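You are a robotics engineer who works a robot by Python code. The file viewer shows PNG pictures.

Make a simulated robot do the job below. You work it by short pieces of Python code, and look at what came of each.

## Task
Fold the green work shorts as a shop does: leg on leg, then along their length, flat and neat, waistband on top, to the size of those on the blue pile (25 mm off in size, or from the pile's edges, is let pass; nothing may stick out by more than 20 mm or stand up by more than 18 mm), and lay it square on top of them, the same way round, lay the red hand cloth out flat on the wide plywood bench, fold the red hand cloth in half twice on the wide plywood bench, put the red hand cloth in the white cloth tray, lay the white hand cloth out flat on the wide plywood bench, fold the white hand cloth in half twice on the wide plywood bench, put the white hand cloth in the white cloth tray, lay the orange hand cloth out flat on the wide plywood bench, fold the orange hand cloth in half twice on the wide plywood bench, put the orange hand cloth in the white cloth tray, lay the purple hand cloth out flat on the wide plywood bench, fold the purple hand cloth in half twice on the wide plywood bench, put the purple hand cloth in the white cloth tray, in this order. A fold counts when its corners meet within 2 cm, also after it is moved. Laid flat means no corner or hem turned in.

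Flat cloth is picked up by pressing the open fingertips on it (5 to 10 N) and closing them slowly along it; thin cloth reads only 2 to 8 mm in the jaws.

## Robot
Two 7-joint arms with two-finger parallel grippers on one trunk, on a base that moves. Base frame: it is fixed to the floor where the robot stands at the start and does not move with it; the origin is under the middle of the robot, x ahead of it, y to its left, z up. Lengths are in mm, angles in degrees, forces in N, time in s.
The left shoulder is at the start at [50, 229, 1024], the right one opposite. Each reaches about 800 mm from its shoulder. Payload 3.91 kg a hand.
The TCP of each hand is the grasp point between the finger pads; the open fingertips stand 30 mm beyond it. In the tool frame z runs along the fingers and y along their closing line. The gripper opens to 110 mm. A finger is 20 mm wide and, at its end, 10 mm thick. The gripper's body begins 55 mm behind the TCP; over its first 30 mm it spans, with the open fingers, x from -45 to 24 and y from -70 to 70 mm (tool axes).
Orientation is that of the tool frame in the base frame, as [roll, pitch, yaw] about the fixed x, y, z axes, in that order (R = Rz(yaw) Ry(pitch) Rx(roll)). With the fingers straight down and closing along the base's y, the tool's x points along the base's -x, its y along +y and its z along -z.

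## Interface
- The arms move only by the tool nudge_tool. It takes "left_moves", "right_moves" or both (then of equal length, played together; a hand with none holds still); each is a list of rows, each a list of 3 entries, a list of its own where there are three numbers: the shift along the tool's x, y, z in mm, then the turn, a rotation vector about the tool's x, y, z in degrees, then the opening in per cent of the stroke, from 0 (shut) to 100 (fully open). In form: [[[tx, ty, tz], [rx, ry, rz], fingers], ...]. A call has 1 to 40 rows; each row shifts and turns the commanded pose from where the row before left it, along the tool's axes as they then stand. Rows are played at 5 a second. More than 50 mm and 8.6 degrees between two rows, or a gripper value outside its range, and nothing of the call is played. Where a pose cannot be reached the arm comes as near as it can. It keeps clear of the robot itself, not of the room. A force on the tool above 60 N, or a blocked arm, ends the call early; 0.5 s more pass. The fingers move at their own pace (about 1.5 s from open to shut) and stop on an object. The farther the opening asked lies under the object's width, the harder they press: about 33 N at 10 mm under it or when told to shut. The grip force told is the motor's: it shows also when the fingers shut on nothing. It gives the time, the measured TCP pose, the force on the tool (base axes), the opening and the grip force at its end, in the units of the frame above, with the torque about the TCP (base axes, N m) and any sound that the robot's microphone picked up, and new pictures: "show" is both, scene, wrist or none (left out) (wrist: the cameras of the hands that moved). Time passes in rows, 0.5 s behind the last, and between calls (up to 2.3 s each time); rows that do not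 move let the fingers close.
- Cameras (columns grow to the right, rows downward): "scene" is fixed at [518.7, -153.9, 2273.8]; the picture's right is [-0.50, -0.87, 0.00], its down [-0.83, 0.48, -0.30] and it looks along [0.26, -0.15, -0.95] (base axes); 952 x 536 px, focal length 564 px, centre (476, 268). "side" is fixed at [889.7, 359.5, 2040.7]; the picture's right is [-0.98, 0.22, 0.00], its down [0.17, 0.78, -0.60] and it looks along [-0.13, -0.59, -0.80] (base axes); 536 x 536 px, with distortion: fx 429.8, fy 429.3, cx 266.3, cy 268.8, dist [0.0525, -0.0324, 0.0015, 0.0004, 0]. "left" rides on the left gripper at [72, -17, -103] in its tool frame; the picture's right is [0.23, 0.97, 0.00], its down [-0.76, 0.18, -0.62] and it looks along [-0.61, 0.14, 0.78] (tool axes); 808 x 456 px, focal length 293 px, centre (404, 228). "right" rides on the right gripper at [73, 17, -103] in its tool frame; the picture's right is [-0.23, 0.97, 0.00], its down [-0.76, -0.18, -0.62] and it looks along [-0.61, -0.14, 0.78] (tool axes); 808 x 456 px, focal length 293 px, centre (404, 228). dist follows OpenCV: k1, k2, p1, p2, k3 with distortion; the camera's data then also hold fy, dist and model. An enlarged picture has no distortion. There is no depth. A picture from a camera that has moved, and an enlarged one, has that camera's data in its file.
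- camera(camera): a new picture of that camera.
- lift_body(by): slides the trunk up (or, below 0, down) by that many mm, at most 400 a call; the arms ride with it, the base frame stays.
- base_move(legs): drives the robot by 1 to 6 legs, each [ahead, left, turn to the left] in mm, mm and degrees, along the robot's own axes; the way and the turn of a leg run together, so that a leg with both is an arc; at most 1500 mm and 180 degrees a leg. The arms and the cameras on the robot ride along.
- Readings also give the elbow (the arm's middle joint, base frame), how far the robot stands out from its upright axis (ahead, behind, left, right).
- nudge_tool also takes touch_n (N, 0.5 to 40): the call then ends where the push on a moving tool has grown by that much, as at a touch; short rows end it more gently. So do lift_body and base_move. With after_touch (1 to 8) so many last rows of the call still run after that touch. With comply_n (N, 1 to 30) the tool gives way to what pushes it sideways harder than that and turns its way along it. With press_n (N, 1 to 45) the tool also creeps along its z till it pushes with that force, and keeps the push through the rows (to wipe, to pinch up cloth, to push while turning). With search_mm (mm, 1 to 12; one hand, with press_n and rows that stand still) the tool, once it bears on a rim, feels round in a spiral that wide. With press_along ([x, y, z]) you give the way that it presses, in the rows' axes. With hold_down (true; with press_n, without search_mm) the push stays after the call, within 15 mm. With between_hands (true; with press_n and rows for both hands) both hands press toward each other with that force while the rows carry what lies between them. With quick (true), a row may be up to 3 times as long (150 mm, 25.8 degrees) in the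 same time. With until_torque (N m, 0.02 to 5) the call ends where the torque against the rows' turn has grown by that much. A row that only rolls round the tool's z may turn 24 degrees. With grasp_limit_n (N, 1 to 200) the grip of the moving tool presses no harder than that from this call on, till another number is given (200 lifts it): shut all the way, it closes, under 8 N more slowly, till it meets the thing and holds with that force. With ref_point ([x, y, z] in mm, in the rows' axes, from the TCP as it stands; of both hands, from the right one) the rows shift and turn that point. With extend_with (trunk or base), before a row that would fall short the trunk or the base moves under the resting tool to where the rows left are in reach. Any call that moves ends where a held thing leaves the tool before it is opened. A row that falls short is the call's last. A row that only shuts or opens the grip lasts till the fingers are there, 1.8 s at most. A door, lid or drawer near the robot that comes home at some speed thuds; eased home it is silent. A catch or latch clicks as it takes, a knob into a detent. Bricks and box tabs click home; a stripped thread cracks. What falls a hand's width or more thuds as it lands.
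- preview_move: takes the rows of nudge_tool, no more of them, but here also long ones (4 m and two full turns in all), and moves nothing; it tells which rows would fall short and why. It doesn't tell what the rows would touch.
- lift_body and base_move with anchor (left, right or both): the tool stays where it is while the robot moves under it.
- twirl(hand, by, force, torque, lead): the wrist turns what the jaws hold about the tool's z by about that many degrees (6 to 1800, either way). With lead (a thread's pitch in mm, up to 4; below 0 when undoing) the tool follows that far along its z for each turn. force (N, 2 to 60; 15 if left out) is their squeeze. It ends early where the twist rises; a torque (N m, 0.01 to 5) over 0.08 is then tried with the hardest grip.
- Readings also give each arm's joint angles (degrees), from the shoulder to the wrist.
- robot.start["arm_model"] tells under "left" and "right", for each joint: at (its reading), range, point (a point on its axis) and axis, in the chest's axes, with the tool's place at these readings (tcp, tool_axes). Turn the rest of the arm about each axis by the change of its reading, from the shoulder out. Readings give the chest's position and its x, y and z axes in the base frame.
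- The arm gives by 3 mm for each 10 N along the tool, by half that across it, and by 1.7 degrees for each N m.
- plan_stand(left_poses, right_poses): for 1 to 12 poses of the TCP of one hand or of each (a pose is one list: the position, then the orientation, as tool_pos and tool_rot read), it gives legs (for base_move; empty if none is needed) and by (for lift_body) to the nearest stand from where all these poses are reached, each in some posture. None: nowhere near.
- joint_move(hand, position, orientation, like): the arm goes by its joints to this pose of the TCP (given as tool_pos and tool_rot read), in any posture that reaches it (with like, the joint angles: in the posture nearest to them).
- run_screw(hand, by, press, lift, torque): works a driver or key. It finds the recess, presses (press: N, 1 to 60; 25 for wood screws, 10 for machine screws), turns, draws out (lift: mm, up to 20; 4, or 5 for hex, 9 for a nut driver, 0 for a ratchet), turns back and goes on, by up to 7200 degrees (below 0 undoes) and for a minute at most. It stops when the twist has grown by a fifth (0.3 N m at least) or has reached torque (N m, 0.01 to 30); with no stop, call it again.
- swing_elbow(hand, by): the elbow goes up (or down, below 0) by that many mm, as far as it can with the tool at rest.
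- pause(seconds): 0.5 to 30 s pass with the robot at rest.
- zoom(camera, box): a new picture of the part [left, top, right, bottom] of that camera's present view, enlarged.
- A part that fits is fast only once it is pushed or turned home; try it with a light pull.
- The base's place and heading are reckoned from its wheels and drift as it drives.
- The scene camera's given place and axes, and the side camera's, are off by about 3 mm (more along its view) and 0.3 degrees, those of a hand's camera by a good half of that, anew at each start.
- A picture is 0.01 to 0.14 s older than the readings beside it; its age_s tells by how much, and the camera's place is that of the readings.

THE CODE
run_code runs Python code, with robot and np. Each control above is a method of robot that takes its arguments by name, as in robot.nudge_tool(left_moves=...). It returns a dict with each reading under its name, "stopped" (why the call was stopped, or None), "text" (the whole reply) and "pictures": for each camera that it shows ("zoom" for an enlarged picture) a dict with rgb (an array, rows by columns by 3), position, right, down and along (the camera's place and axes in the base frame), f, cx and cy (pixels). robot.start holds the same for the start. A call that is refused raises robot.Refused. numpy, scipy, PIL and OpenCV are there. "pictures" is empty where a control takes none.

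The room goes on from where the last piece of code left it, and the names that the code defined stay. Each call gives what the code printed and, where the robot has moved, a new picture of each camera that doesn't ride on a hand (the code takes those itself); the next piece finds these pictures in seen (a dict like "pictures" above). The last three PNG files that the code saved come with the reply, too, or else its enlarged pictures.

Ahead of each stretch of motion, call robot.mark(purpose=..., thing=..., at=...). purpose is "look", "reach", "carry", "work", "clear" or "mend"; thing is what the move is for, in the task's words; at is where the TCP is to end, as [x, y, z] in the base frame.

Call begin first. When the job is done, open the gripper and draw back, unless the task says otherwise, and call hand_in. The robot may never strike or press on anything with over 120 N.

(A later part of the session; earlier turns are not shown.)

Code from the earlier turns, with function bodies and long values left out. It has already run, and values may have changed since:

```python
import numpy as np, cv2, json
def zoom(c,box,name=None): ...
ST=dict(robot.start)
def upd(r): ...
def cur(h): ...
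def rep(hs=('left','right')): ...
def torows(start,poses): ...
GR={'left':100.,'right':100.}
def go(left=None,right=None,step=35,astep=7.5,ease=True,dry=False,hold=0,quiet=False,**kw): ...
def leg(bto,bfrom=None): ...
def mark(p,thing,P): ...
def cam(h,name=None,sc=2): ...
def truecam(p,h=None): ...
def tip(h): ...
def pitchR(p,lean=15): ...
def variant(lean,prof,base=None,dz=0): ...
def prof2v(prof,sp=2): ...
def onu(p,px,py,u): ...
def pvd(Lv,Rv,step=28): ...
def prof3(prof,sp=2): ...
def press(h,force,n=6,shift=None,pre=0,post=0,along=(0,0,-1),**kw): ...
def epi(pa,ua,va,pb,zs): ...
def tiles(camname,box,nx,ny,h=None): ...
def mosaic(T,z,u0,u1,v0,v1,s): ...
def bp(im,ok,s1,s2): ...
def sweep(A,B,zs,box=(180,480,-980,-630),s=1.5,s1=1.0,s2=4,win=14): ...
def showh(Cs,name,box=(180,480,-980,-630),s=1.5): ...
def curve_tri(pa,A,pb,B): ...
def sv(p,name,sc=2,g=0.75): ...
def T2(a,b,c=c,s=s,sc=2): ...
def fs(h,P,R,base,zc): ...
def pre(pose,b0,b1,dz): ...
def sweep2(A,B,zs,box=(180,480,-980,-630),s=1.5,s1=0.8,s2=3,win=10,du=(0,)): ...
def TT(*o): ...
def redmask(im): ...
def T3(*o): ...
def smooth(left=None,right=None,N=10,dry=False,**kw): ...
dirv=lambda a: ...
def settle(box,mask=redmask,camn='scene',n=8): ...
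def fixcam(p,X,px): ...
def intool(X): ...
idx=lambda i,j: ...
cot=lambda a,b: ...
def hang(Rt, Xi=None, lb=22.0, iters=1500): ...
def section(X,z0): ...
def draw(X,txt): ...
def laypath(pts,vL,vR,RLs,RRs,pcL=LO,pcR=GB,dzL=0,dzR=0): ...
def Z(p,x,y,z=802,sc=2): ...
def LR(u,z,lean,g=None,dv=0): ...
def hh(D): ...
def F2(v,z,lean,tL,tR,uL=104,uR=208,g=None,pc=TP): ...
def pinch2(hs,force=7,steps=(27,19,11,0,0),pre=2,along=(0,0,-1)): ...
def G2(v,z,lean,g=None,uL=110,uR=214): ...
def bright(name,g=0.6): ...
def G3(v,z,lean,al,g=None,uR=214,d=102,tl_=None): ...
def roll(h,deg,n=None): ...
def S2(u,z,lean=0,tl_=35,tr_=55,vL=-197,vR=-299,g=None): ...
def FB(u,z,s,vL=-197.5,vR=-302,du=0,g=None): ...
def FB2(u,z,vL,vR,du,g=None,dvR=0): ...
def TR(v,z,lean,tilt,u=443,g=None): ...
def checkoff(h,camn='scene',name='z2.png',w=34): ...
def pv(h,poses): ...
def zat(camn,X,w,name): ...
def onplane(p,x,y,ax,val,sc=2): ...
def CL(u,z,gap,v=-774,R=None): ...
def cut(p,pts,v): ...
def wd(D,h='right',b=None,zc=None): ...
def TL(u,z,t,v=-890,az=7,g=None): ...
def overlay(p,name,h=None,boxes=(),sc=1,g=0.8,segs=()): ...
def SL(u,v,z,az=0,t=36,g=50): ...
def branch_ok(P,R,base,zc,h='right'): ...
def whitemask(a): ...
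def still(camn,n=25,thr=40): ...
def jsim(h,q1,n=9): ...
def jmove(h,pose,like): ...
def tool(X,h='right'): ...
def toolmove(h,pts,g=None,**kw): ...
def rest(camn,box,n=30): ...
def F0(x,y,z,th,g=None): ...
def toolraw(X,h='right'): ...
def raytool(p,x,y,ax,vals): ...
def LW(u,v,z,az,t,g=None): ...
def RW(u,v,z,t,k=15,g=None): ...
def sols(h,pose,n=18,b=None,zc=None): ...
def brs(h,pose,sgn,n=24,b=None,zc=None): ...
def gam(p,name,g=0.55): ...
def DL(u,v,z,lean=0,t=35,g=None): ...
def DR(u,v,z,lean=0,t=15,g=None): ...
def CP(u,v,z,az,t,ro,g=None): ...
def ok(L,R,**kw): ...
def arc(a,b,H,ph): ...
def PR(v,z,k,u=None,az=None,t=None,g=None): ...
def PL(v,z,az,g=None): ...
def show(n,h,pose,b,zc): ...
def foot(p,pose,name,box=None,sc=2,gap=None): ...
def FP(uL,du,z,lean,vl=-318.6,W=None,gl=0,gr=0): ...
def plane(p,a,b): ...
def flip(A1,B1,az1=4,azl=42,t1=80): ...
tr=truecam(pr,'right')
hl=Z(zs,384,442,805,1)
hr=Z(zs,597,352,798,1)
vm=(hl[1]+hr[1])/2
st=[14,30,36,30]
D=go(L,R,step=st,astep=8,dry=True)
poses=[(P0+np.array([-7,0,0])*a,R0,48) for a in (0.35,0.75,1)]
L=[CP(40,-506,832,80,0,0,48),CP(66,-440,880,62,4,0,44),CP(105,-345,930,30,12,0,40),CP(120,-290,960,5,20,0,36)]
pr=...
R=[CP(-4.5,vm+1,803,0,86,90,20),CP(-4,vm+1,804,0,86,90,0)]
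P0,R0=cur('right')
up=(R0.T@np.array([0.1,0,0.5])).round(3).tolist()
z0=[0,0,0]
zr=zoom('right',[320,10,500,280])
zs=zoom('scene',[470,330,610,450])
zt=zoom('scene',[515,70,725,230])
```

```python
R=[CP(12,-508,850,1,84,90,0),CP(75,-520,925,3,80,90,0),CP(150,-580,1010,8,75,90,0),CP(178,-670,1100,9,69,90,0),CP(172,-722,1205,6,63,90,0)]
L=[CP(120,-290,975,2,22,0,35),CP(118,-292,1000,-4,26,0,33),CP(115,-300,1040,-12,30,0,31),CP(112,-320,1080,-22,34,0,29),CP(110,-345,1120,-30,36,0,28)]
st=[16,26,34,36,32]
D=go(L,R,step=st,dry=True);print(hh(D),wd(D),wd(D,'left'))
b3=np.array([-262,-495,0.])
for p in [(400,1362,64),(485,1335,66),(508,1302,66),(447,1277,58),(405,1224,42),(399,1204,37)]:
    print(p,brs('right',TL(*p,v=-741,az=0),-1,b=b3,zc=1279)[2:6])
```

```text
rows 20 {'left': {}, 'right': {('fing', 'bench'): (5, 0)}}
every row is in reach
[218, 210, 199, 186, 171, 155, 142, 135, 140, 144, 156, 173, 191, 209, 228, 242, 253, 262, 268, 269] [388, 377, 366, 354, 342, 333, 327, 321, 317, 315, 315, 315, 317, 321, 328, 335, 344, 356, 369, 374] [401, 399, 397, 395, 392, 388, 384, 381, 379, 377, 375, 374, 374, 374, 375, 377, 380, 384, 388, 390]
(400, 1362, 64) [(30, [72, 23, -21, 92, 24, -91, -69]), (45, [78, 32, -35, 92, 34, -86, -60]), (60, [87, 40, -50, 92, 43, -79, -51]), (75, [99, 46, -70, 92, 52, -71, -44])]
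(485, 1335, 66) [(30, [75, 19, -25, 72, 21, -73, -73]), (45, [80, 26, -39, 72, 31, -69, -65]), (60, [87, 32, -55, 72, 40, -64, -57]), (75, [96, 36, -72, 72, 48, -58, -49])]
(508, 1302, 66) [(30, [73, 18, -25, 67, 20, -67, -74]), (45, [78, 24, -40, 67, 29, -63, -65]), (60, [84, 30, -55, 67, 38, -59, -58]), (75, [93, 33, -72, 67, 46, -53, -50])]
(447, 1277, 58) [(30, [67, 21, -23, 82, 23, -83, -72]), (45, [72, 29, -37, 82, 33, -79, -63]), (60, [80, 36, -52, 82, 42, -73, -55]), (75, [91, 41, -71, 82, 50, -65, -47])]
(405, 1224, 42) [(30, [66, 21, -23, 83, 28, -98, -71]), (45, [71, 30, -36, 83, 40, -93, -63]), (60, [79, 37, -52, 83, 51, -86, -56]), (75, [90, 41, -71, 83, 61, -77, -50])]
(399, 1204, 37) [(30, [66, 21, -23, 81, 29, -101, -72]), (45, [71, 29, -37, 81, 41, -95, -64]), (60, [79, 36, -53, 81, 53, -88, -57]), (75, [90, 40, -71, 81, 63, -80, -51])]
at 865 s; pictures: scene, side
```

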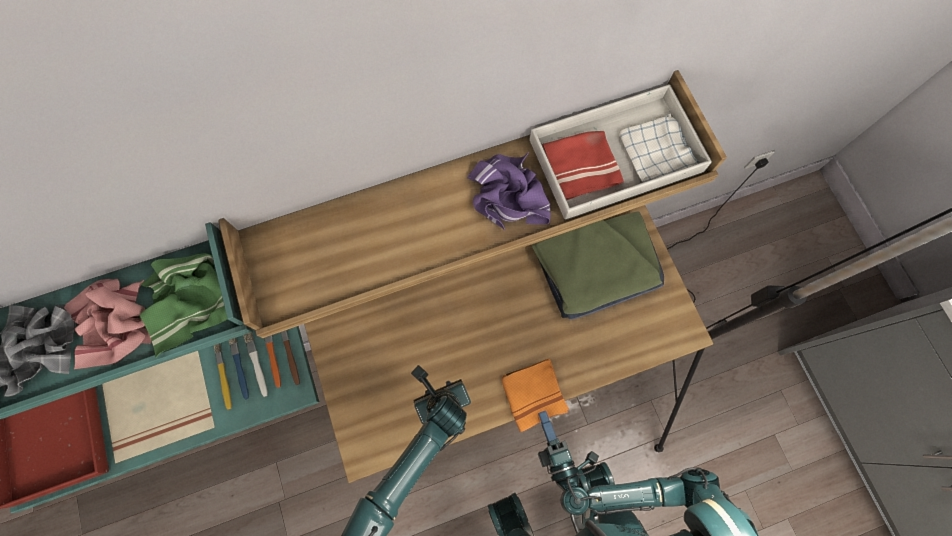

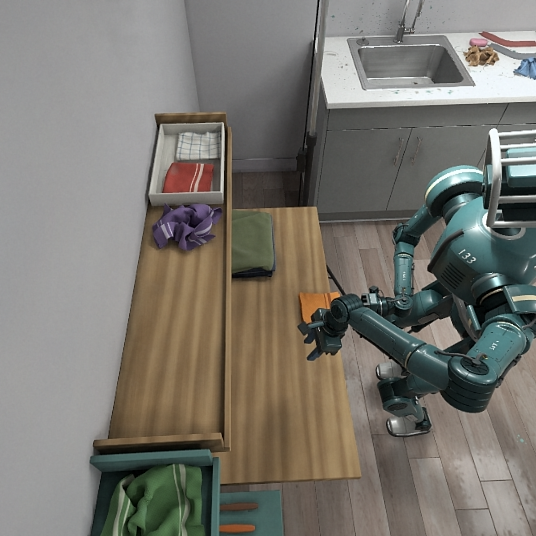

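```python
if ok(L,R,step=st):
    mark('carry','orange hand cloth',TL(399,1204,37,v=-741,az=0)[0]);go(L,R,step=st)
    if ST['right_gripper_width']>3:
        upd(robot.lift_body(by=float(1279-ST['chest position'][2])))
        upd(robot.base_move(legs=[leg((-262,-495,0))]));rep()
        zd=zoom('side',[170,110,290,230]);gam(zd,'a.png',0.8)
        zs=zoom('scene',[510,100,700,260]);gam(zs,'b.png',0.8)
        pr=cam('right','c.png');print(tip('right'))
```

```text
rows 20 {'left': {}, 'right': {('fing', 'bench'): (5, 0)}}
every row is in reach
{"left joints allow a turn about the tool's z of": [200.0, -150.0], "right joints allow a turn about the tool's z of": [290.0, -130.0]}
t 869.0 stopped None base [-402.9 -480.5    0. ] chest z 1130.3
  left [  95.3 -336.1 1144.1] [-30.1  35.9  -0.1] w 30.8 gf 0.1 F [-0.7  0.2 -1.2] q [ 132.   50. -111.  109.  -77.   61.   29.] elb [-189.  -24. 1269.]
  right [ 145.  -723.9 1218.5] [ 6.  63.2 89.9] w 4.0 gf 32.5 F [-0.7 -0.3 -0.6] q [ 70.  37. -26. 113.  42. -97. -58.] elb [-107. -889. 1062.]
t 873.4 stopped None base [-256.5 -491.5    0.2] chest z 1279.0
  left [ 238.  -347.5 1292.9] [-29.9  35.9  -0.1] w 30.8 gf 0.1 F [-0.7  0.2 -1.1] q [ 133.   50. -112.  109.  -77.   61.   29.] elb [ -49.  -38. 1421.]
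  right [ 289.9 -735.1 1366.7] [ 6.2 62.9 90. ] w 4.0 gf 33.5 F [-0.7  0.3 -0.2] q [ 70.  37. -26. 112.  42. -97. -58.] elb [  38. -900. 1211.]
[ 316.4 -732.2 1353. ]
at 875 s; pictures: scene, side, a.png, b.png, c.png
```

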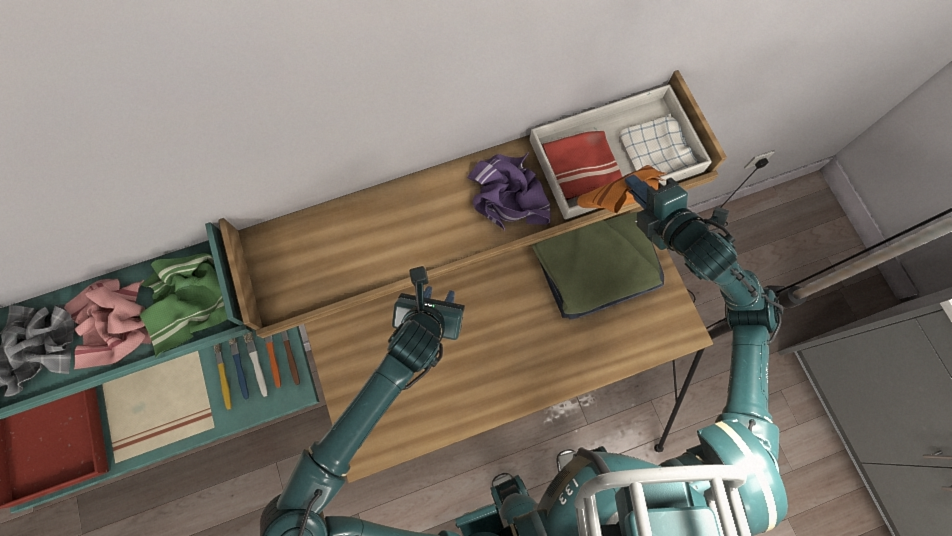

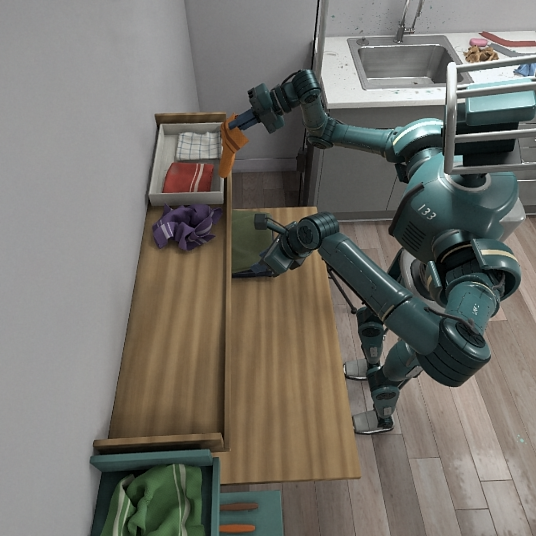

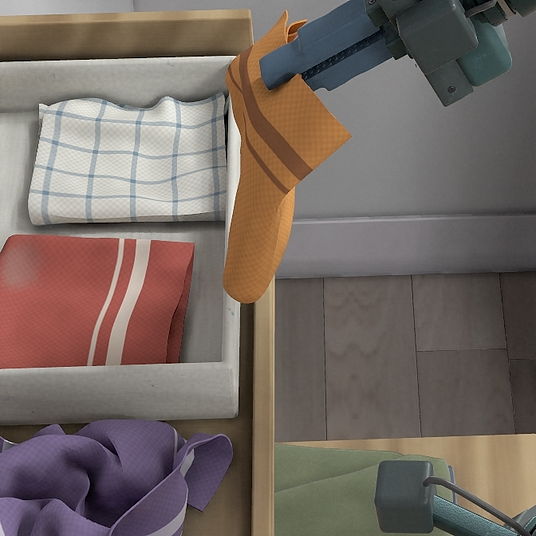

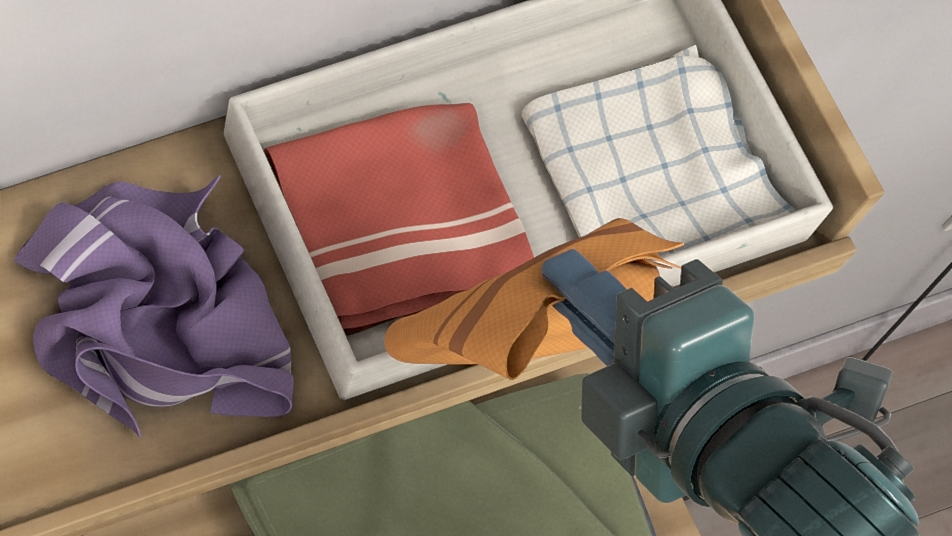

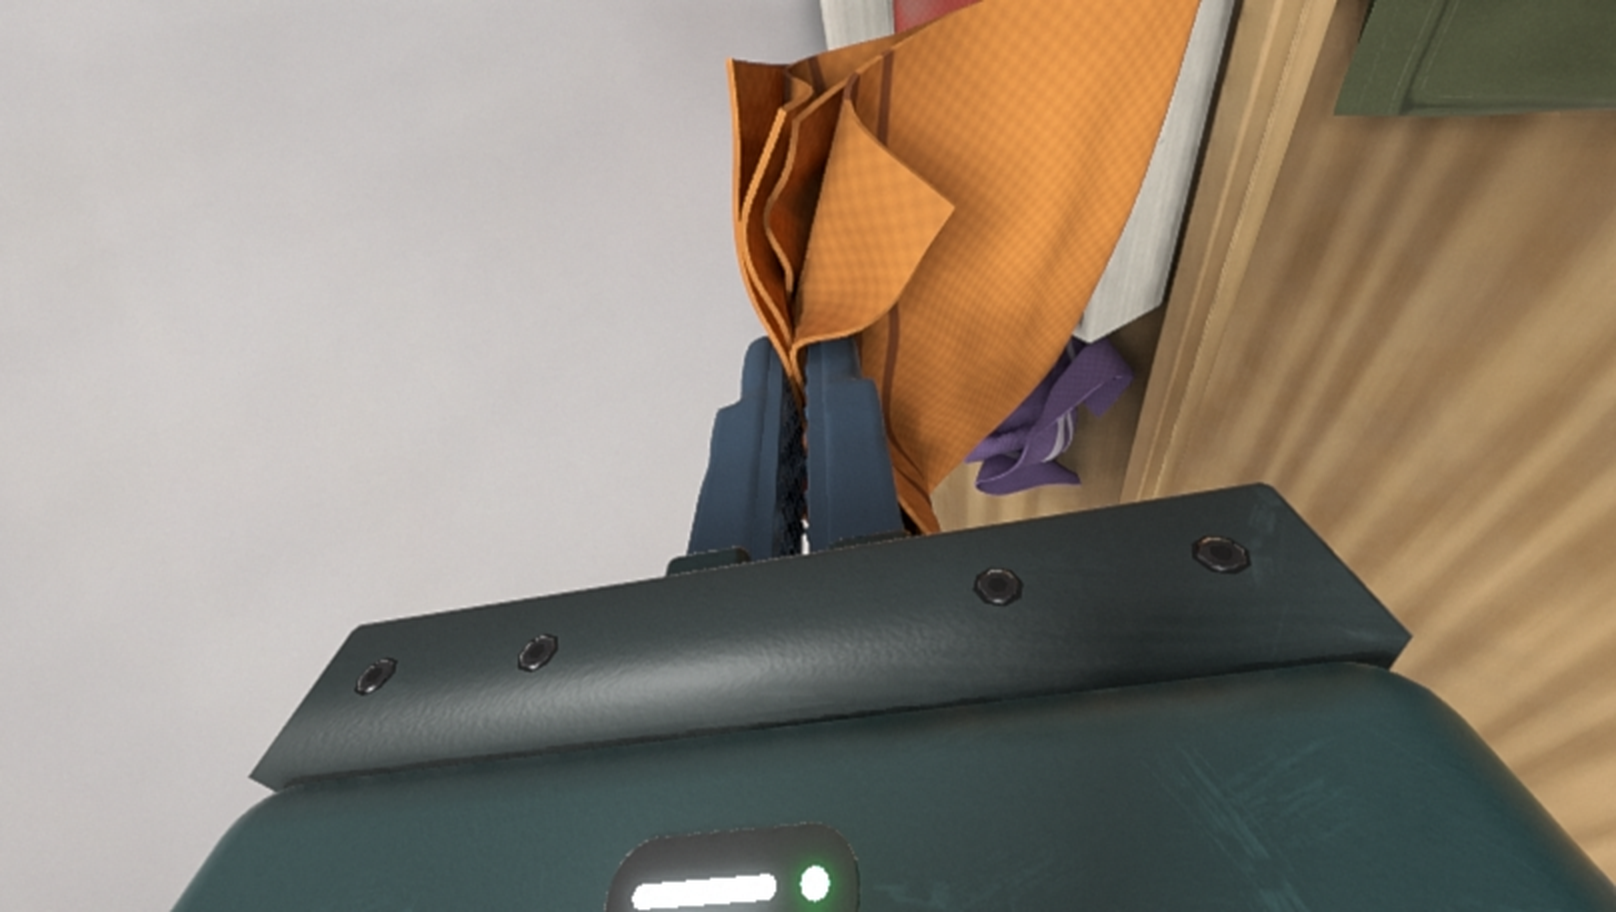

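```python
print('bottom left',T3((zs,385,342,1),(zd,243,300,1)),'hem left',T3((zs,513,379,1),(zd,352,136,1)),'LB',T3((zs,684,244,1),(zd,285,10,1)))
print('red: back right',T3((zs,472,104,1),(zd,12,236,1)),'stripe right',T3((zs,512,204,1),(zd,122,239,1)))
tr=truecam(pr,'right');print('LB by cam',T3((zs,684,244,1),(tr,730,59,2)))
print([x for x in raytool(pr,955/2,207/2,0,[50,55,60,65])])
z6=zoom('scene',[620,160,680,200],'a.png');z7=zoom('side',[215,105,255,145],'b.png')
```

```text
bottom left (array([ 333.3, -667. , 1260.8]), [3.2, 3.2]) hem left (array([ 260.4, -690.4, 1357.7]), [0.1, 0.1]) LB (array([ 297.9, -804.5, 1366.2]), [0.5, 0.5])
red: back right (array([ 492. , -806.9, 1200.3]), [0.1, 0.1]) stripe right (array([ 418.2, -802.1, 1198.8]), [0.0, 0.0])
LB by cam (array([ 297.1, -803.4, 1364.5]), [1.6, 1.6])
[array([ 50. ,  28.2, -34.8]), array([ 55. ,  25.6, -50.2]), array([ 60. ,  23. , -65.5]), array([ 65. ,  20.4, -80.8])]
at 876 s; pictures: a.png, b.png
```

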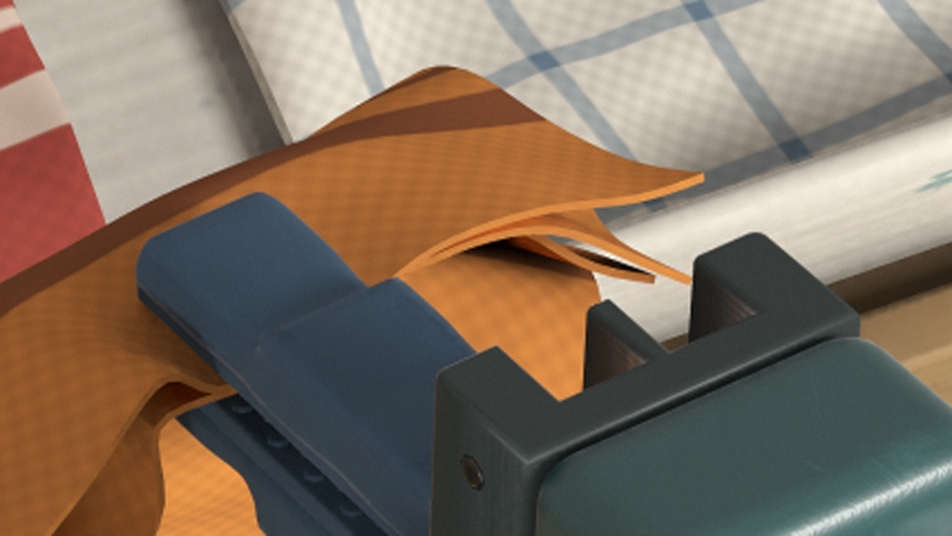

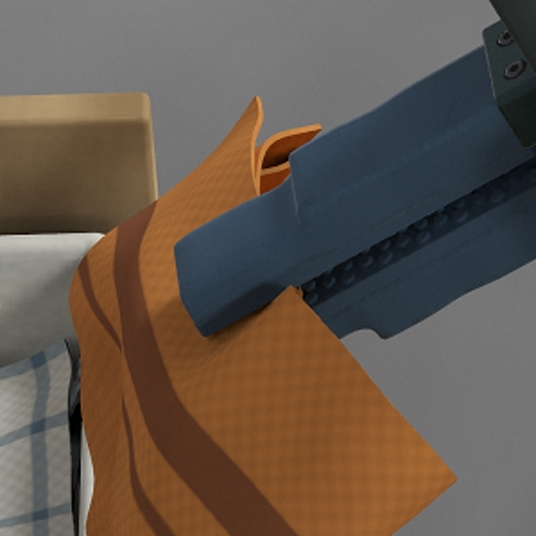

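```python
v_=-740
R=[TL(400,1358,64,v_,3,0),TL(478,1332,66,v_,0,0),TL(502,1296,66,v_,-1,0),TL(476,1278,64,v_,-1,0),TL(444,1264,62,v_,0,0),TL(420,1242,60,v_,0,0)]
st=[26,22,12,10,12,12]
if ok(None,R,step=st):
    go(None,R,step=st)
    zd=zoom('side',[140,115,240,215]);gam(zd,'a.png',0.8)
    zs=zoom('scene',[520,100,680,230]);gam(zs,'b.png',0.8)
    pr=cam('right','c.png');print(tip('right'))
```

```text
rows 21 {'right': {}}
every row is in reach
{"right joints allow a turn about the tool's z of": [210.0, -140.0]}
t 880.5 stopped None base [-256.1 -491.6    0.2] chest z 1279.1
  right [ 393.4 -740.1 1257.3] [-0.1 59.9 89.9] w 4.0 gf 33.2 F [-0.3 -0.1 -0.3] q [ 63.  32. -34.  95.  28. -79. -58.] elb [  39. -877. 1171.]
[ 419.3 -740.2 1242.3]
at 881 s; pictures: scene, side, a.png, b.png, c.png
```

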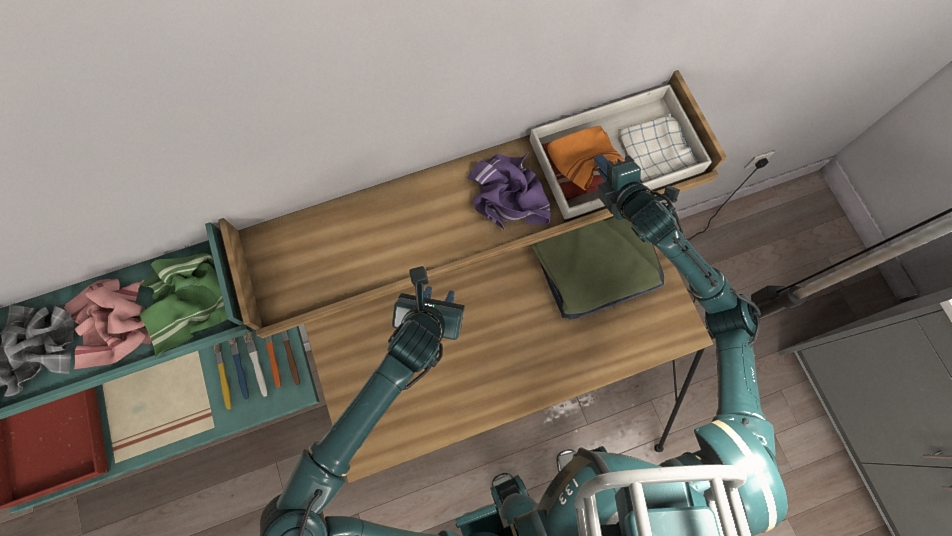

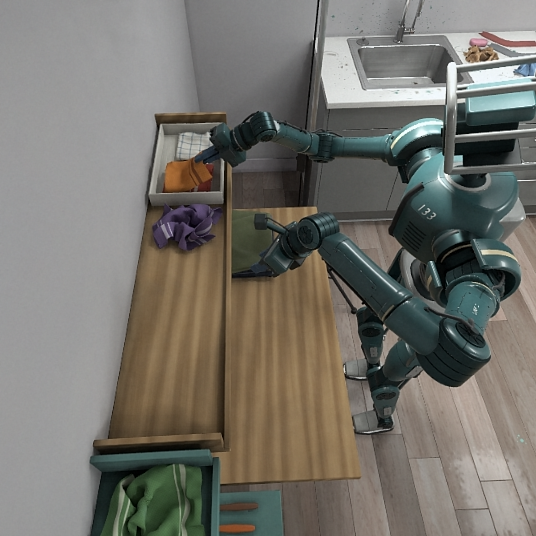

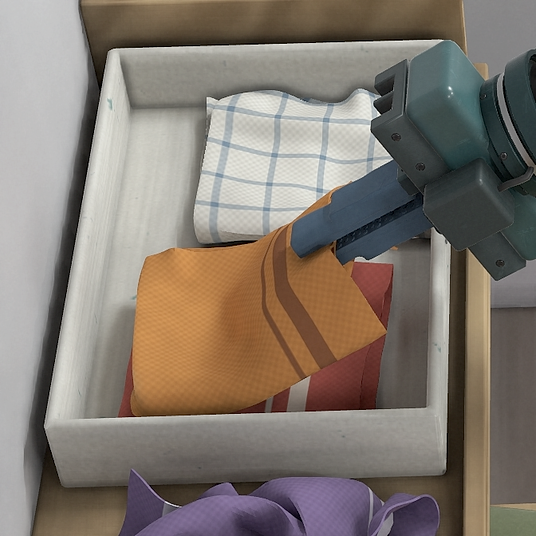

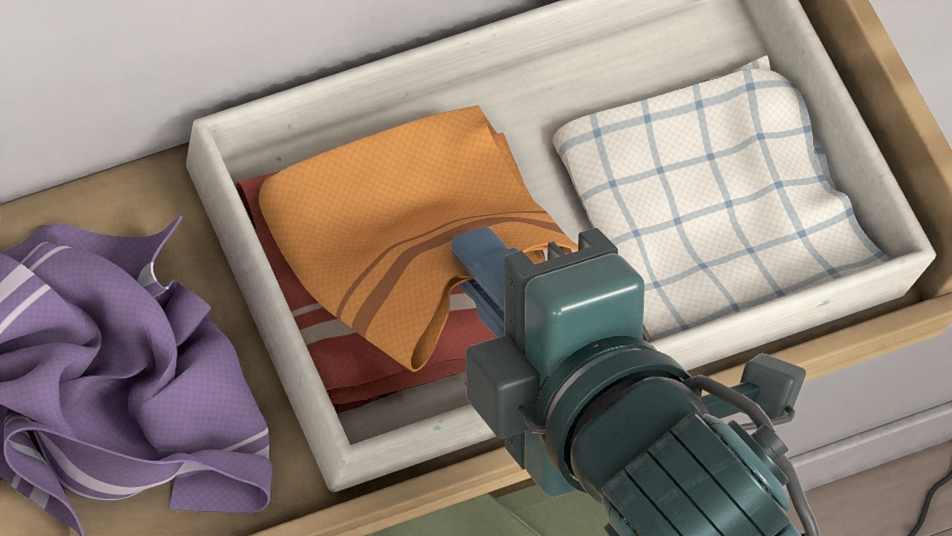

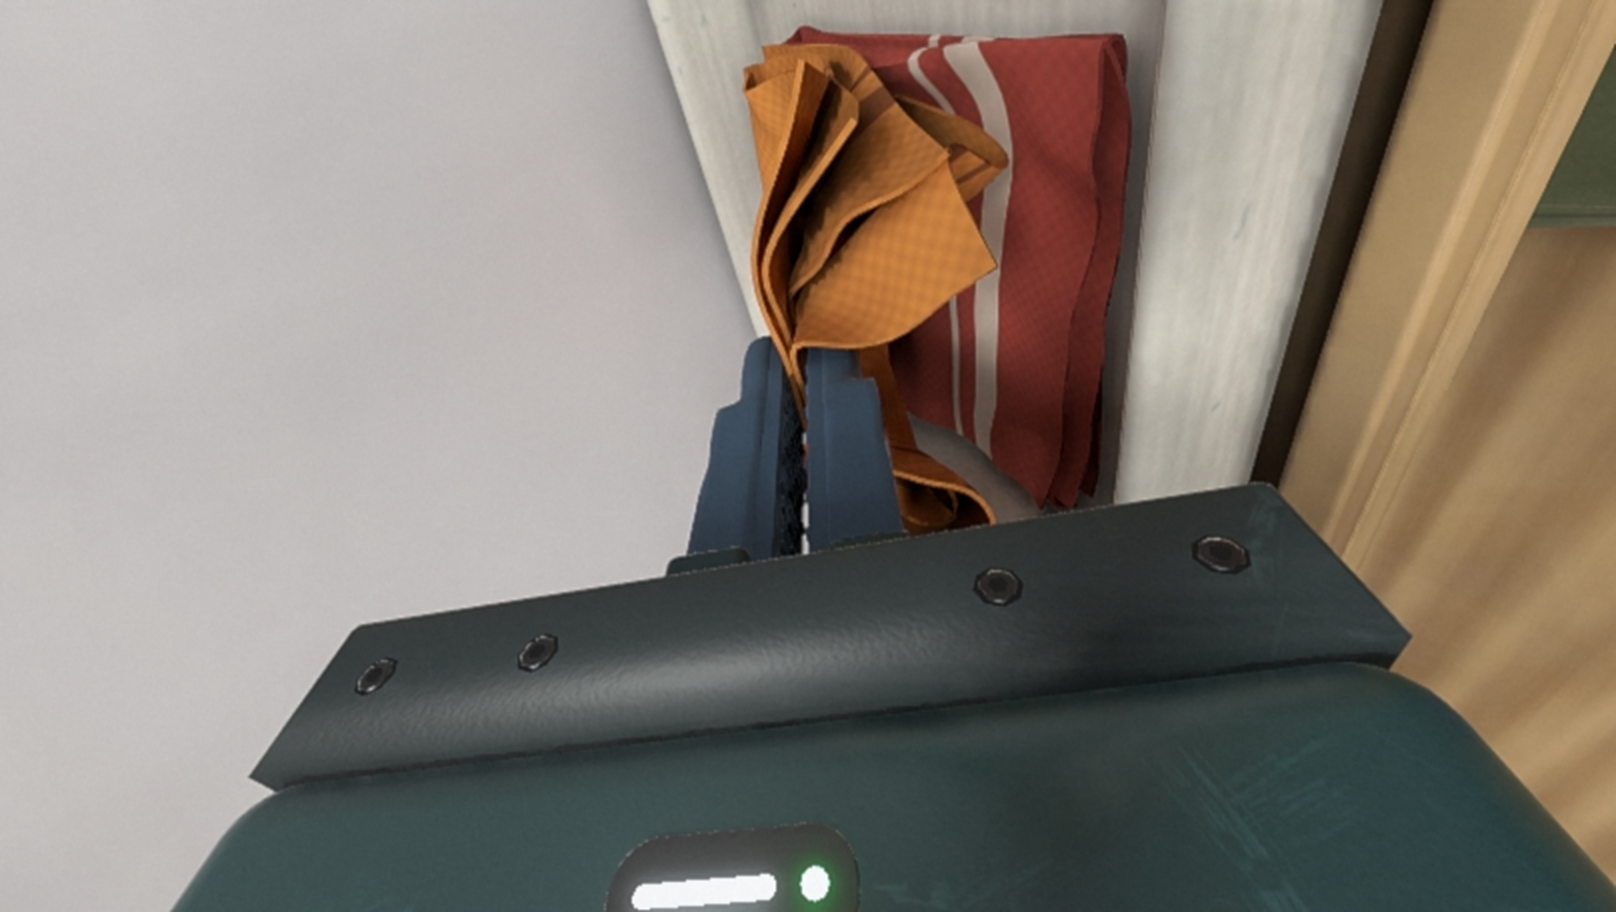

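```python
R=[TL(402,1234,60,v_,0,0),TL(388,1226,60,v_,0,0)]
if ok(None,R,step=9):
    go(None,R,step=9)
    zd=zoom('side',[140,115,240,215]);gam(zd,'a.png',0.8)
    zs=zoom('scene',[520,100,680,230]);gam(zs,'b.png',0.8)
    pr=cam('right','c.png');print(tip('right'))
```

```text
rows 6 {'right': {('fing', 'trayF'): (24, 5)}}
every row is in reach
{"right joints allow a turn about the tool's z of": [200.0, -140.0]}
t 882.3 stopped None base [-256.1 -491.6    0.2] chest z 1279.1
  right [ 362.6 -739.9 1240.7] [ 0.  59.9 89.9] w 4.0 gf 32.7 F [-0.1  0.2 -0.5] q [ 58.  36. -33. 104.  28. -81. -55.] elb [  21. -892. 1155.]
[ 388.5 -739.9 1225.7]
at 882 s; pictures: scene, side, a.png, b.png, c.png
```

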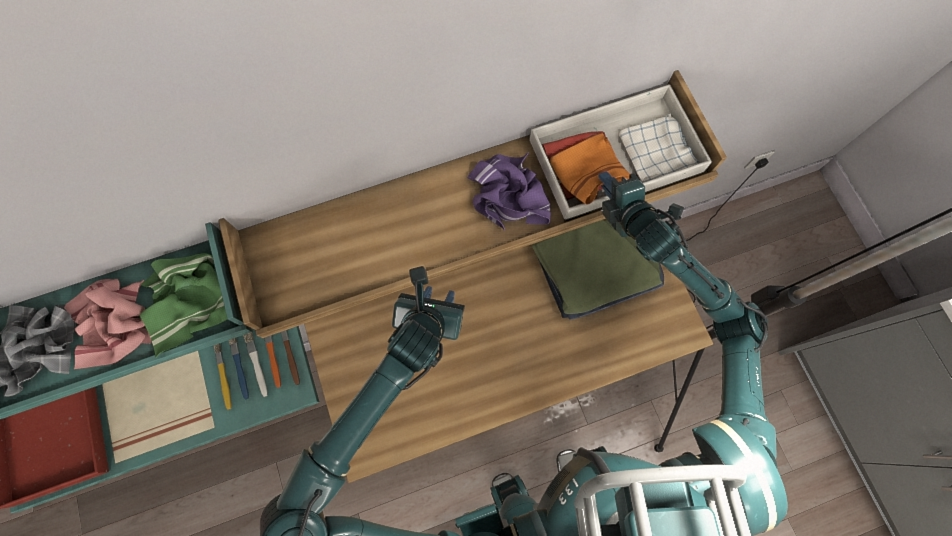

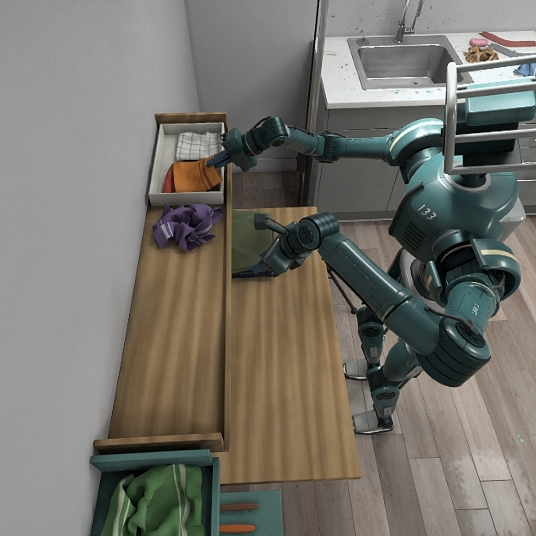

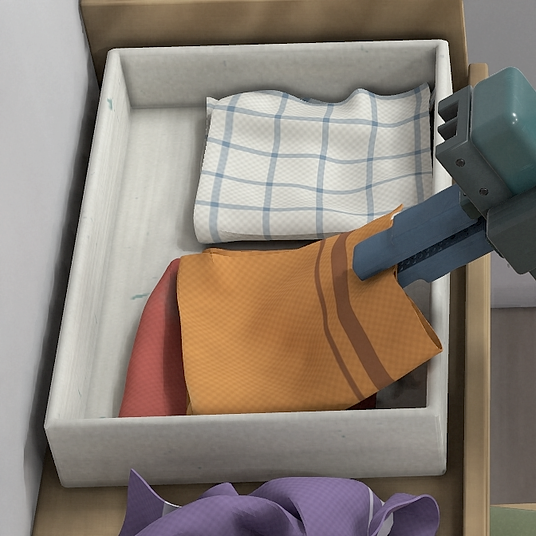

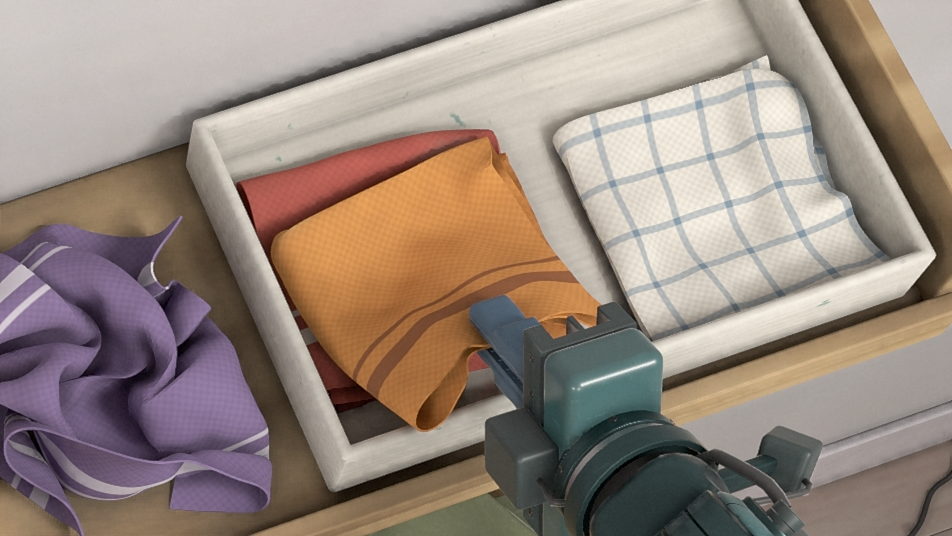

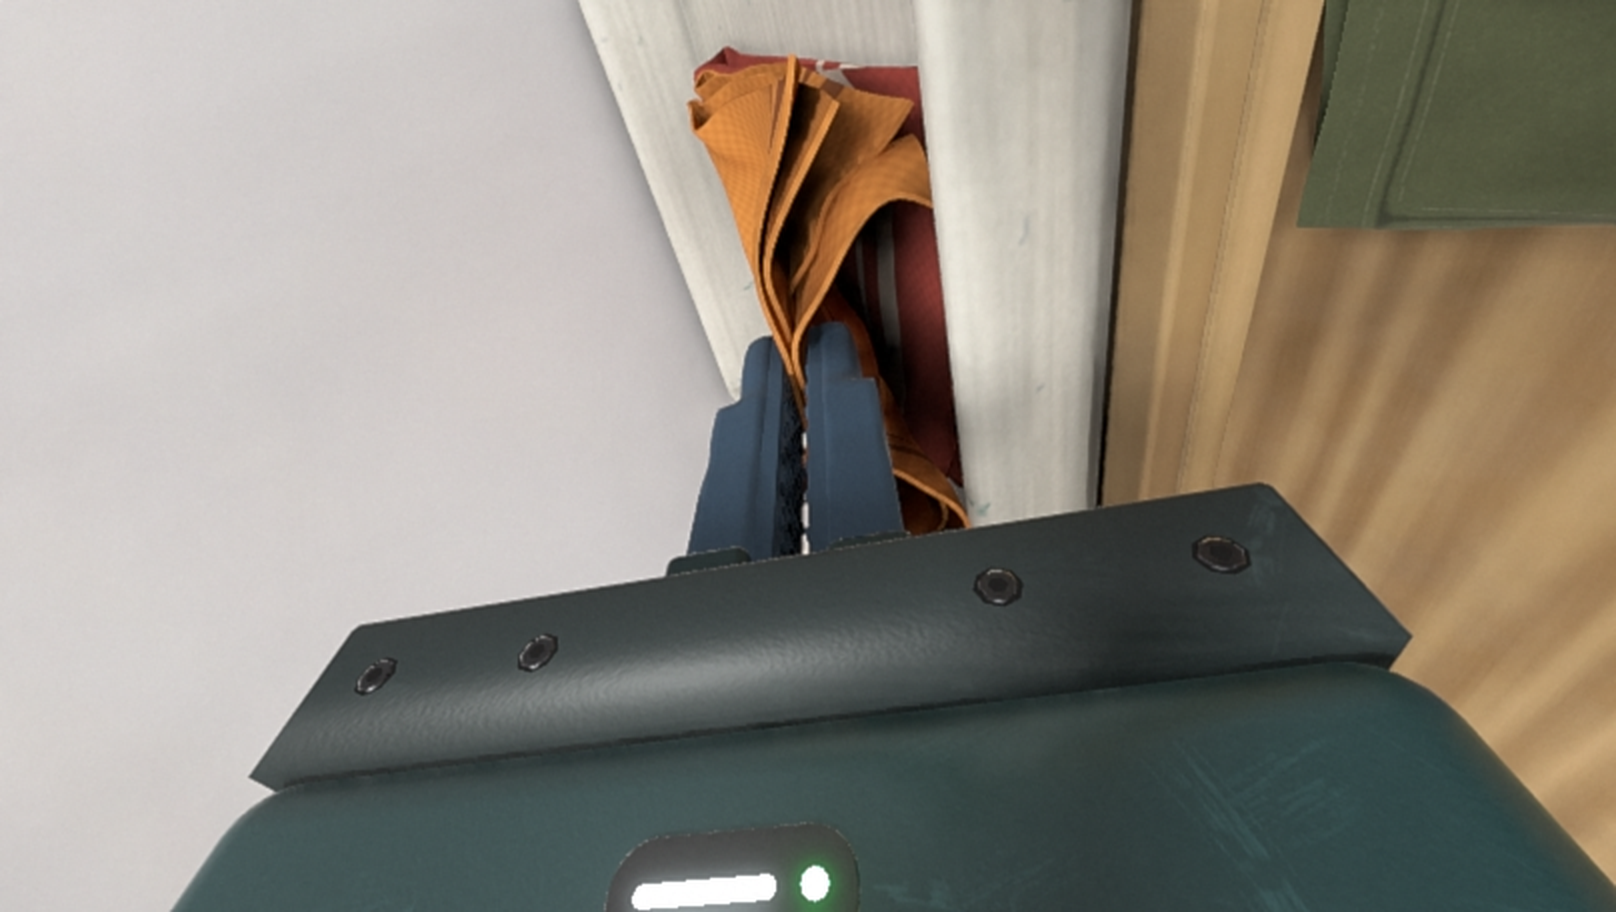

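```python
R=[TL(393,1210,55,v_,0,0),TL(402,1200,52,v_,0,0),TL(412,1197,52,v_,0,0)]
if ok(None,R,step=7):
    go(None,R,step=7)
    zd=zoom('side',[140,115,240,215]);gam(zd,'a.png',0.8)
    zs=zoom('scene',[520,100,680,230]);gam(zs,'b.png',0.8)
    pr=cam('right','c.png');print(tip('right'))
```

```text
rows 7 {'right': {('fing', 'trayF'): (12, 3), ('fing', 'trayfloor'): (13, 6), ('body', 'trayF'): (19, 6)}}
every row is in reach
{"right joints allow a turn about the tool's z of": [230.0, -130.0]}
t 884.1 stopped None base [-256.1 -491.6    0.2] chest z 1279.1
  right [ 388.3 -740.2 1215.8] [ 0.2 52.6 90.3] w 4.0 gf 33.9 F [-0.5  0.   0. ] q [ 61.  32. -35.  93.  31. -82. -58.] elb [  37. -876. 1163.]
[ 412.2 -740.1 1197.6]
at 884 s; pictures: scene, side, a.png, b.png, c.png
```

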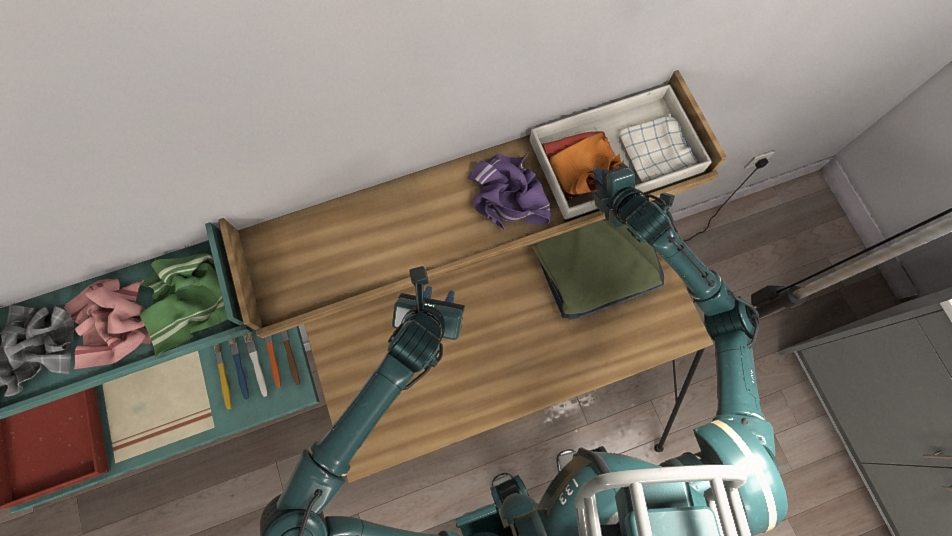

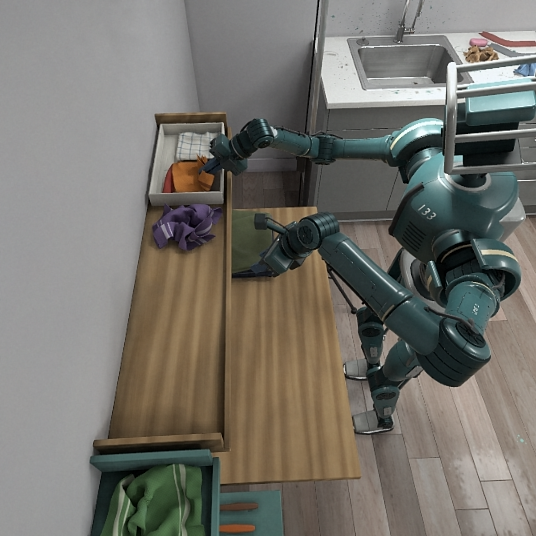

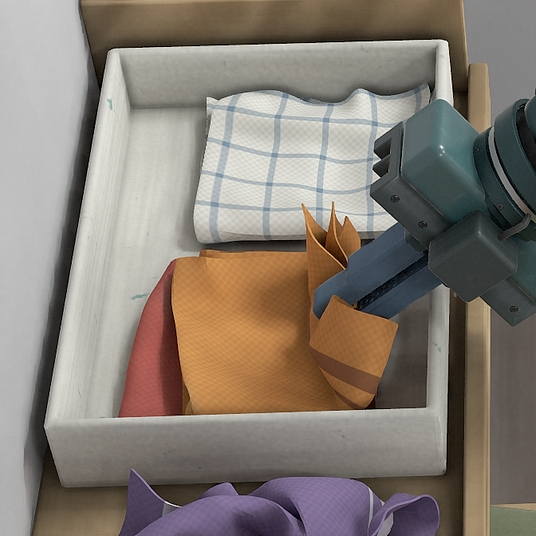

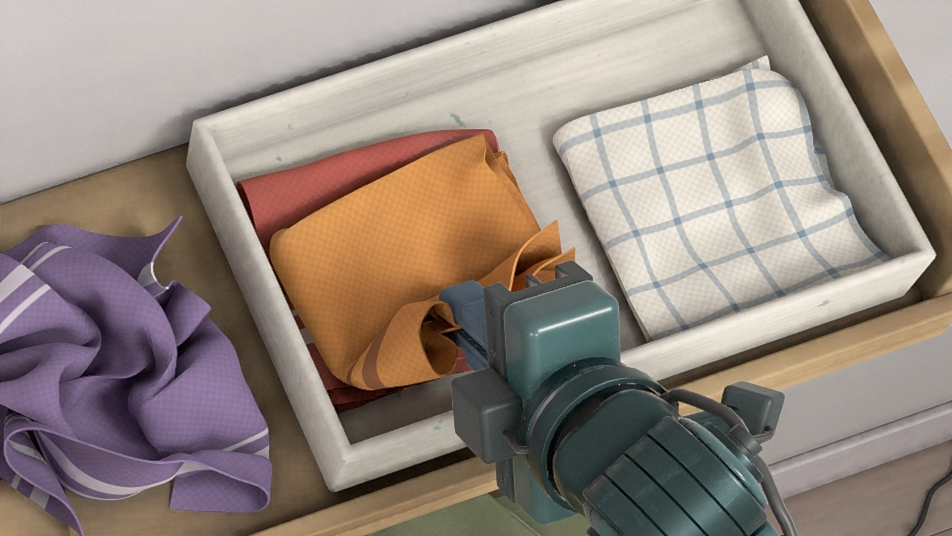

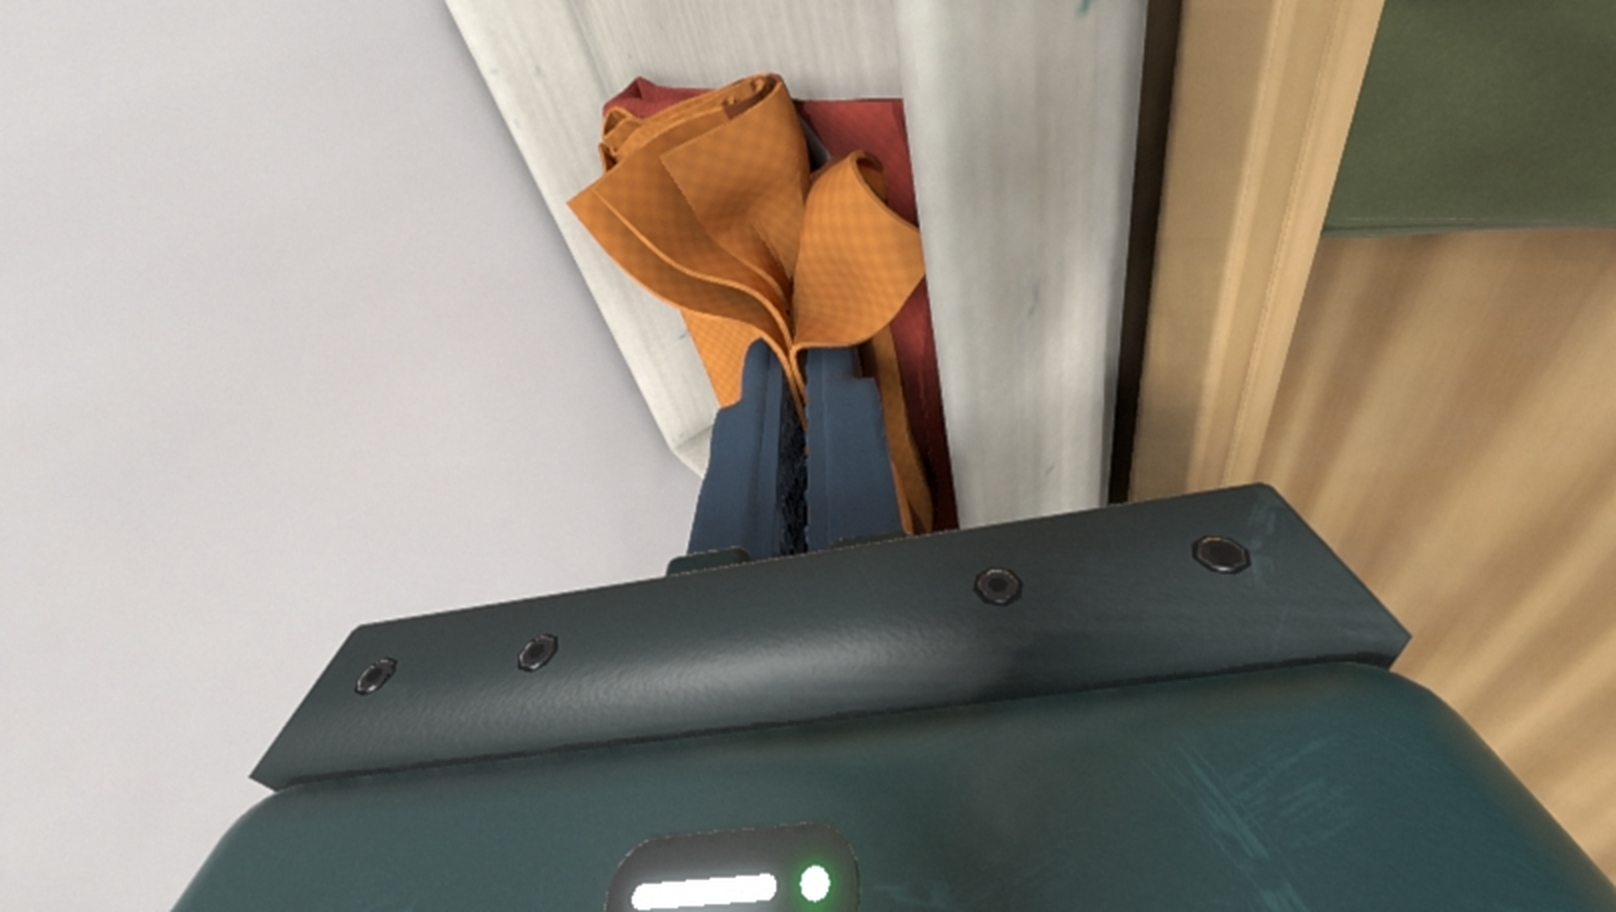

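```python
R=[TL(402,1230,57,v_,0,0),TL(425,1280,62,v_,0,0),TL(480,1316,66,v_,0,0),TL(519,1308,68,v_,0,0),TL(518,1287,68,v_,0,0),TL(486,1275,65,v_,0,0),TL(450,1261,62,v_,0,0),TL(424,1240,59,v_,0,0),TL(408,1219,56,v_,0,0)]
st=[16,22,20,14,9,13,13,12,9]
if ok(None,R,step=st):
    mark('mend','orange hand cloth',R[-1][0]);go(None,R,step=st)
    zd=zoom('side',[140,115,240,215]);gam(zd,'a.png',0.8)
    zs=zoom('scene',[520,100,680,230]);gam(zs,'b.png',0.8)
    pr=cam('right','c.png');print(tip('right'))
```

```text
rows 26 {'right': {('fing', 'trayF'): (21, 0), ('fing', 'trayfloor'): (18, 0), ('body', 'trayF'): (22, 20)}}
every row is in reach
{"right joints allow a turn about the tool's z of": [220.0, -140.0]}
t 889.6 stopped None base [-256.1 -491.6    0.2] chest z 1279.1
  right [ 383.8 -739.5 1236.3] [ 0.2 55.5 90.1] w 4.0 gf 32.8 F [-0.5 -0.3 -0.1] q [ 62.  33. -35.  96.  31. -82. -58.] elb [  36. -879. 1167.]
[ 408.6 -739.4 1219.3]
at 890 s; pictures: scene, side, a.png, b.png, c.png
```

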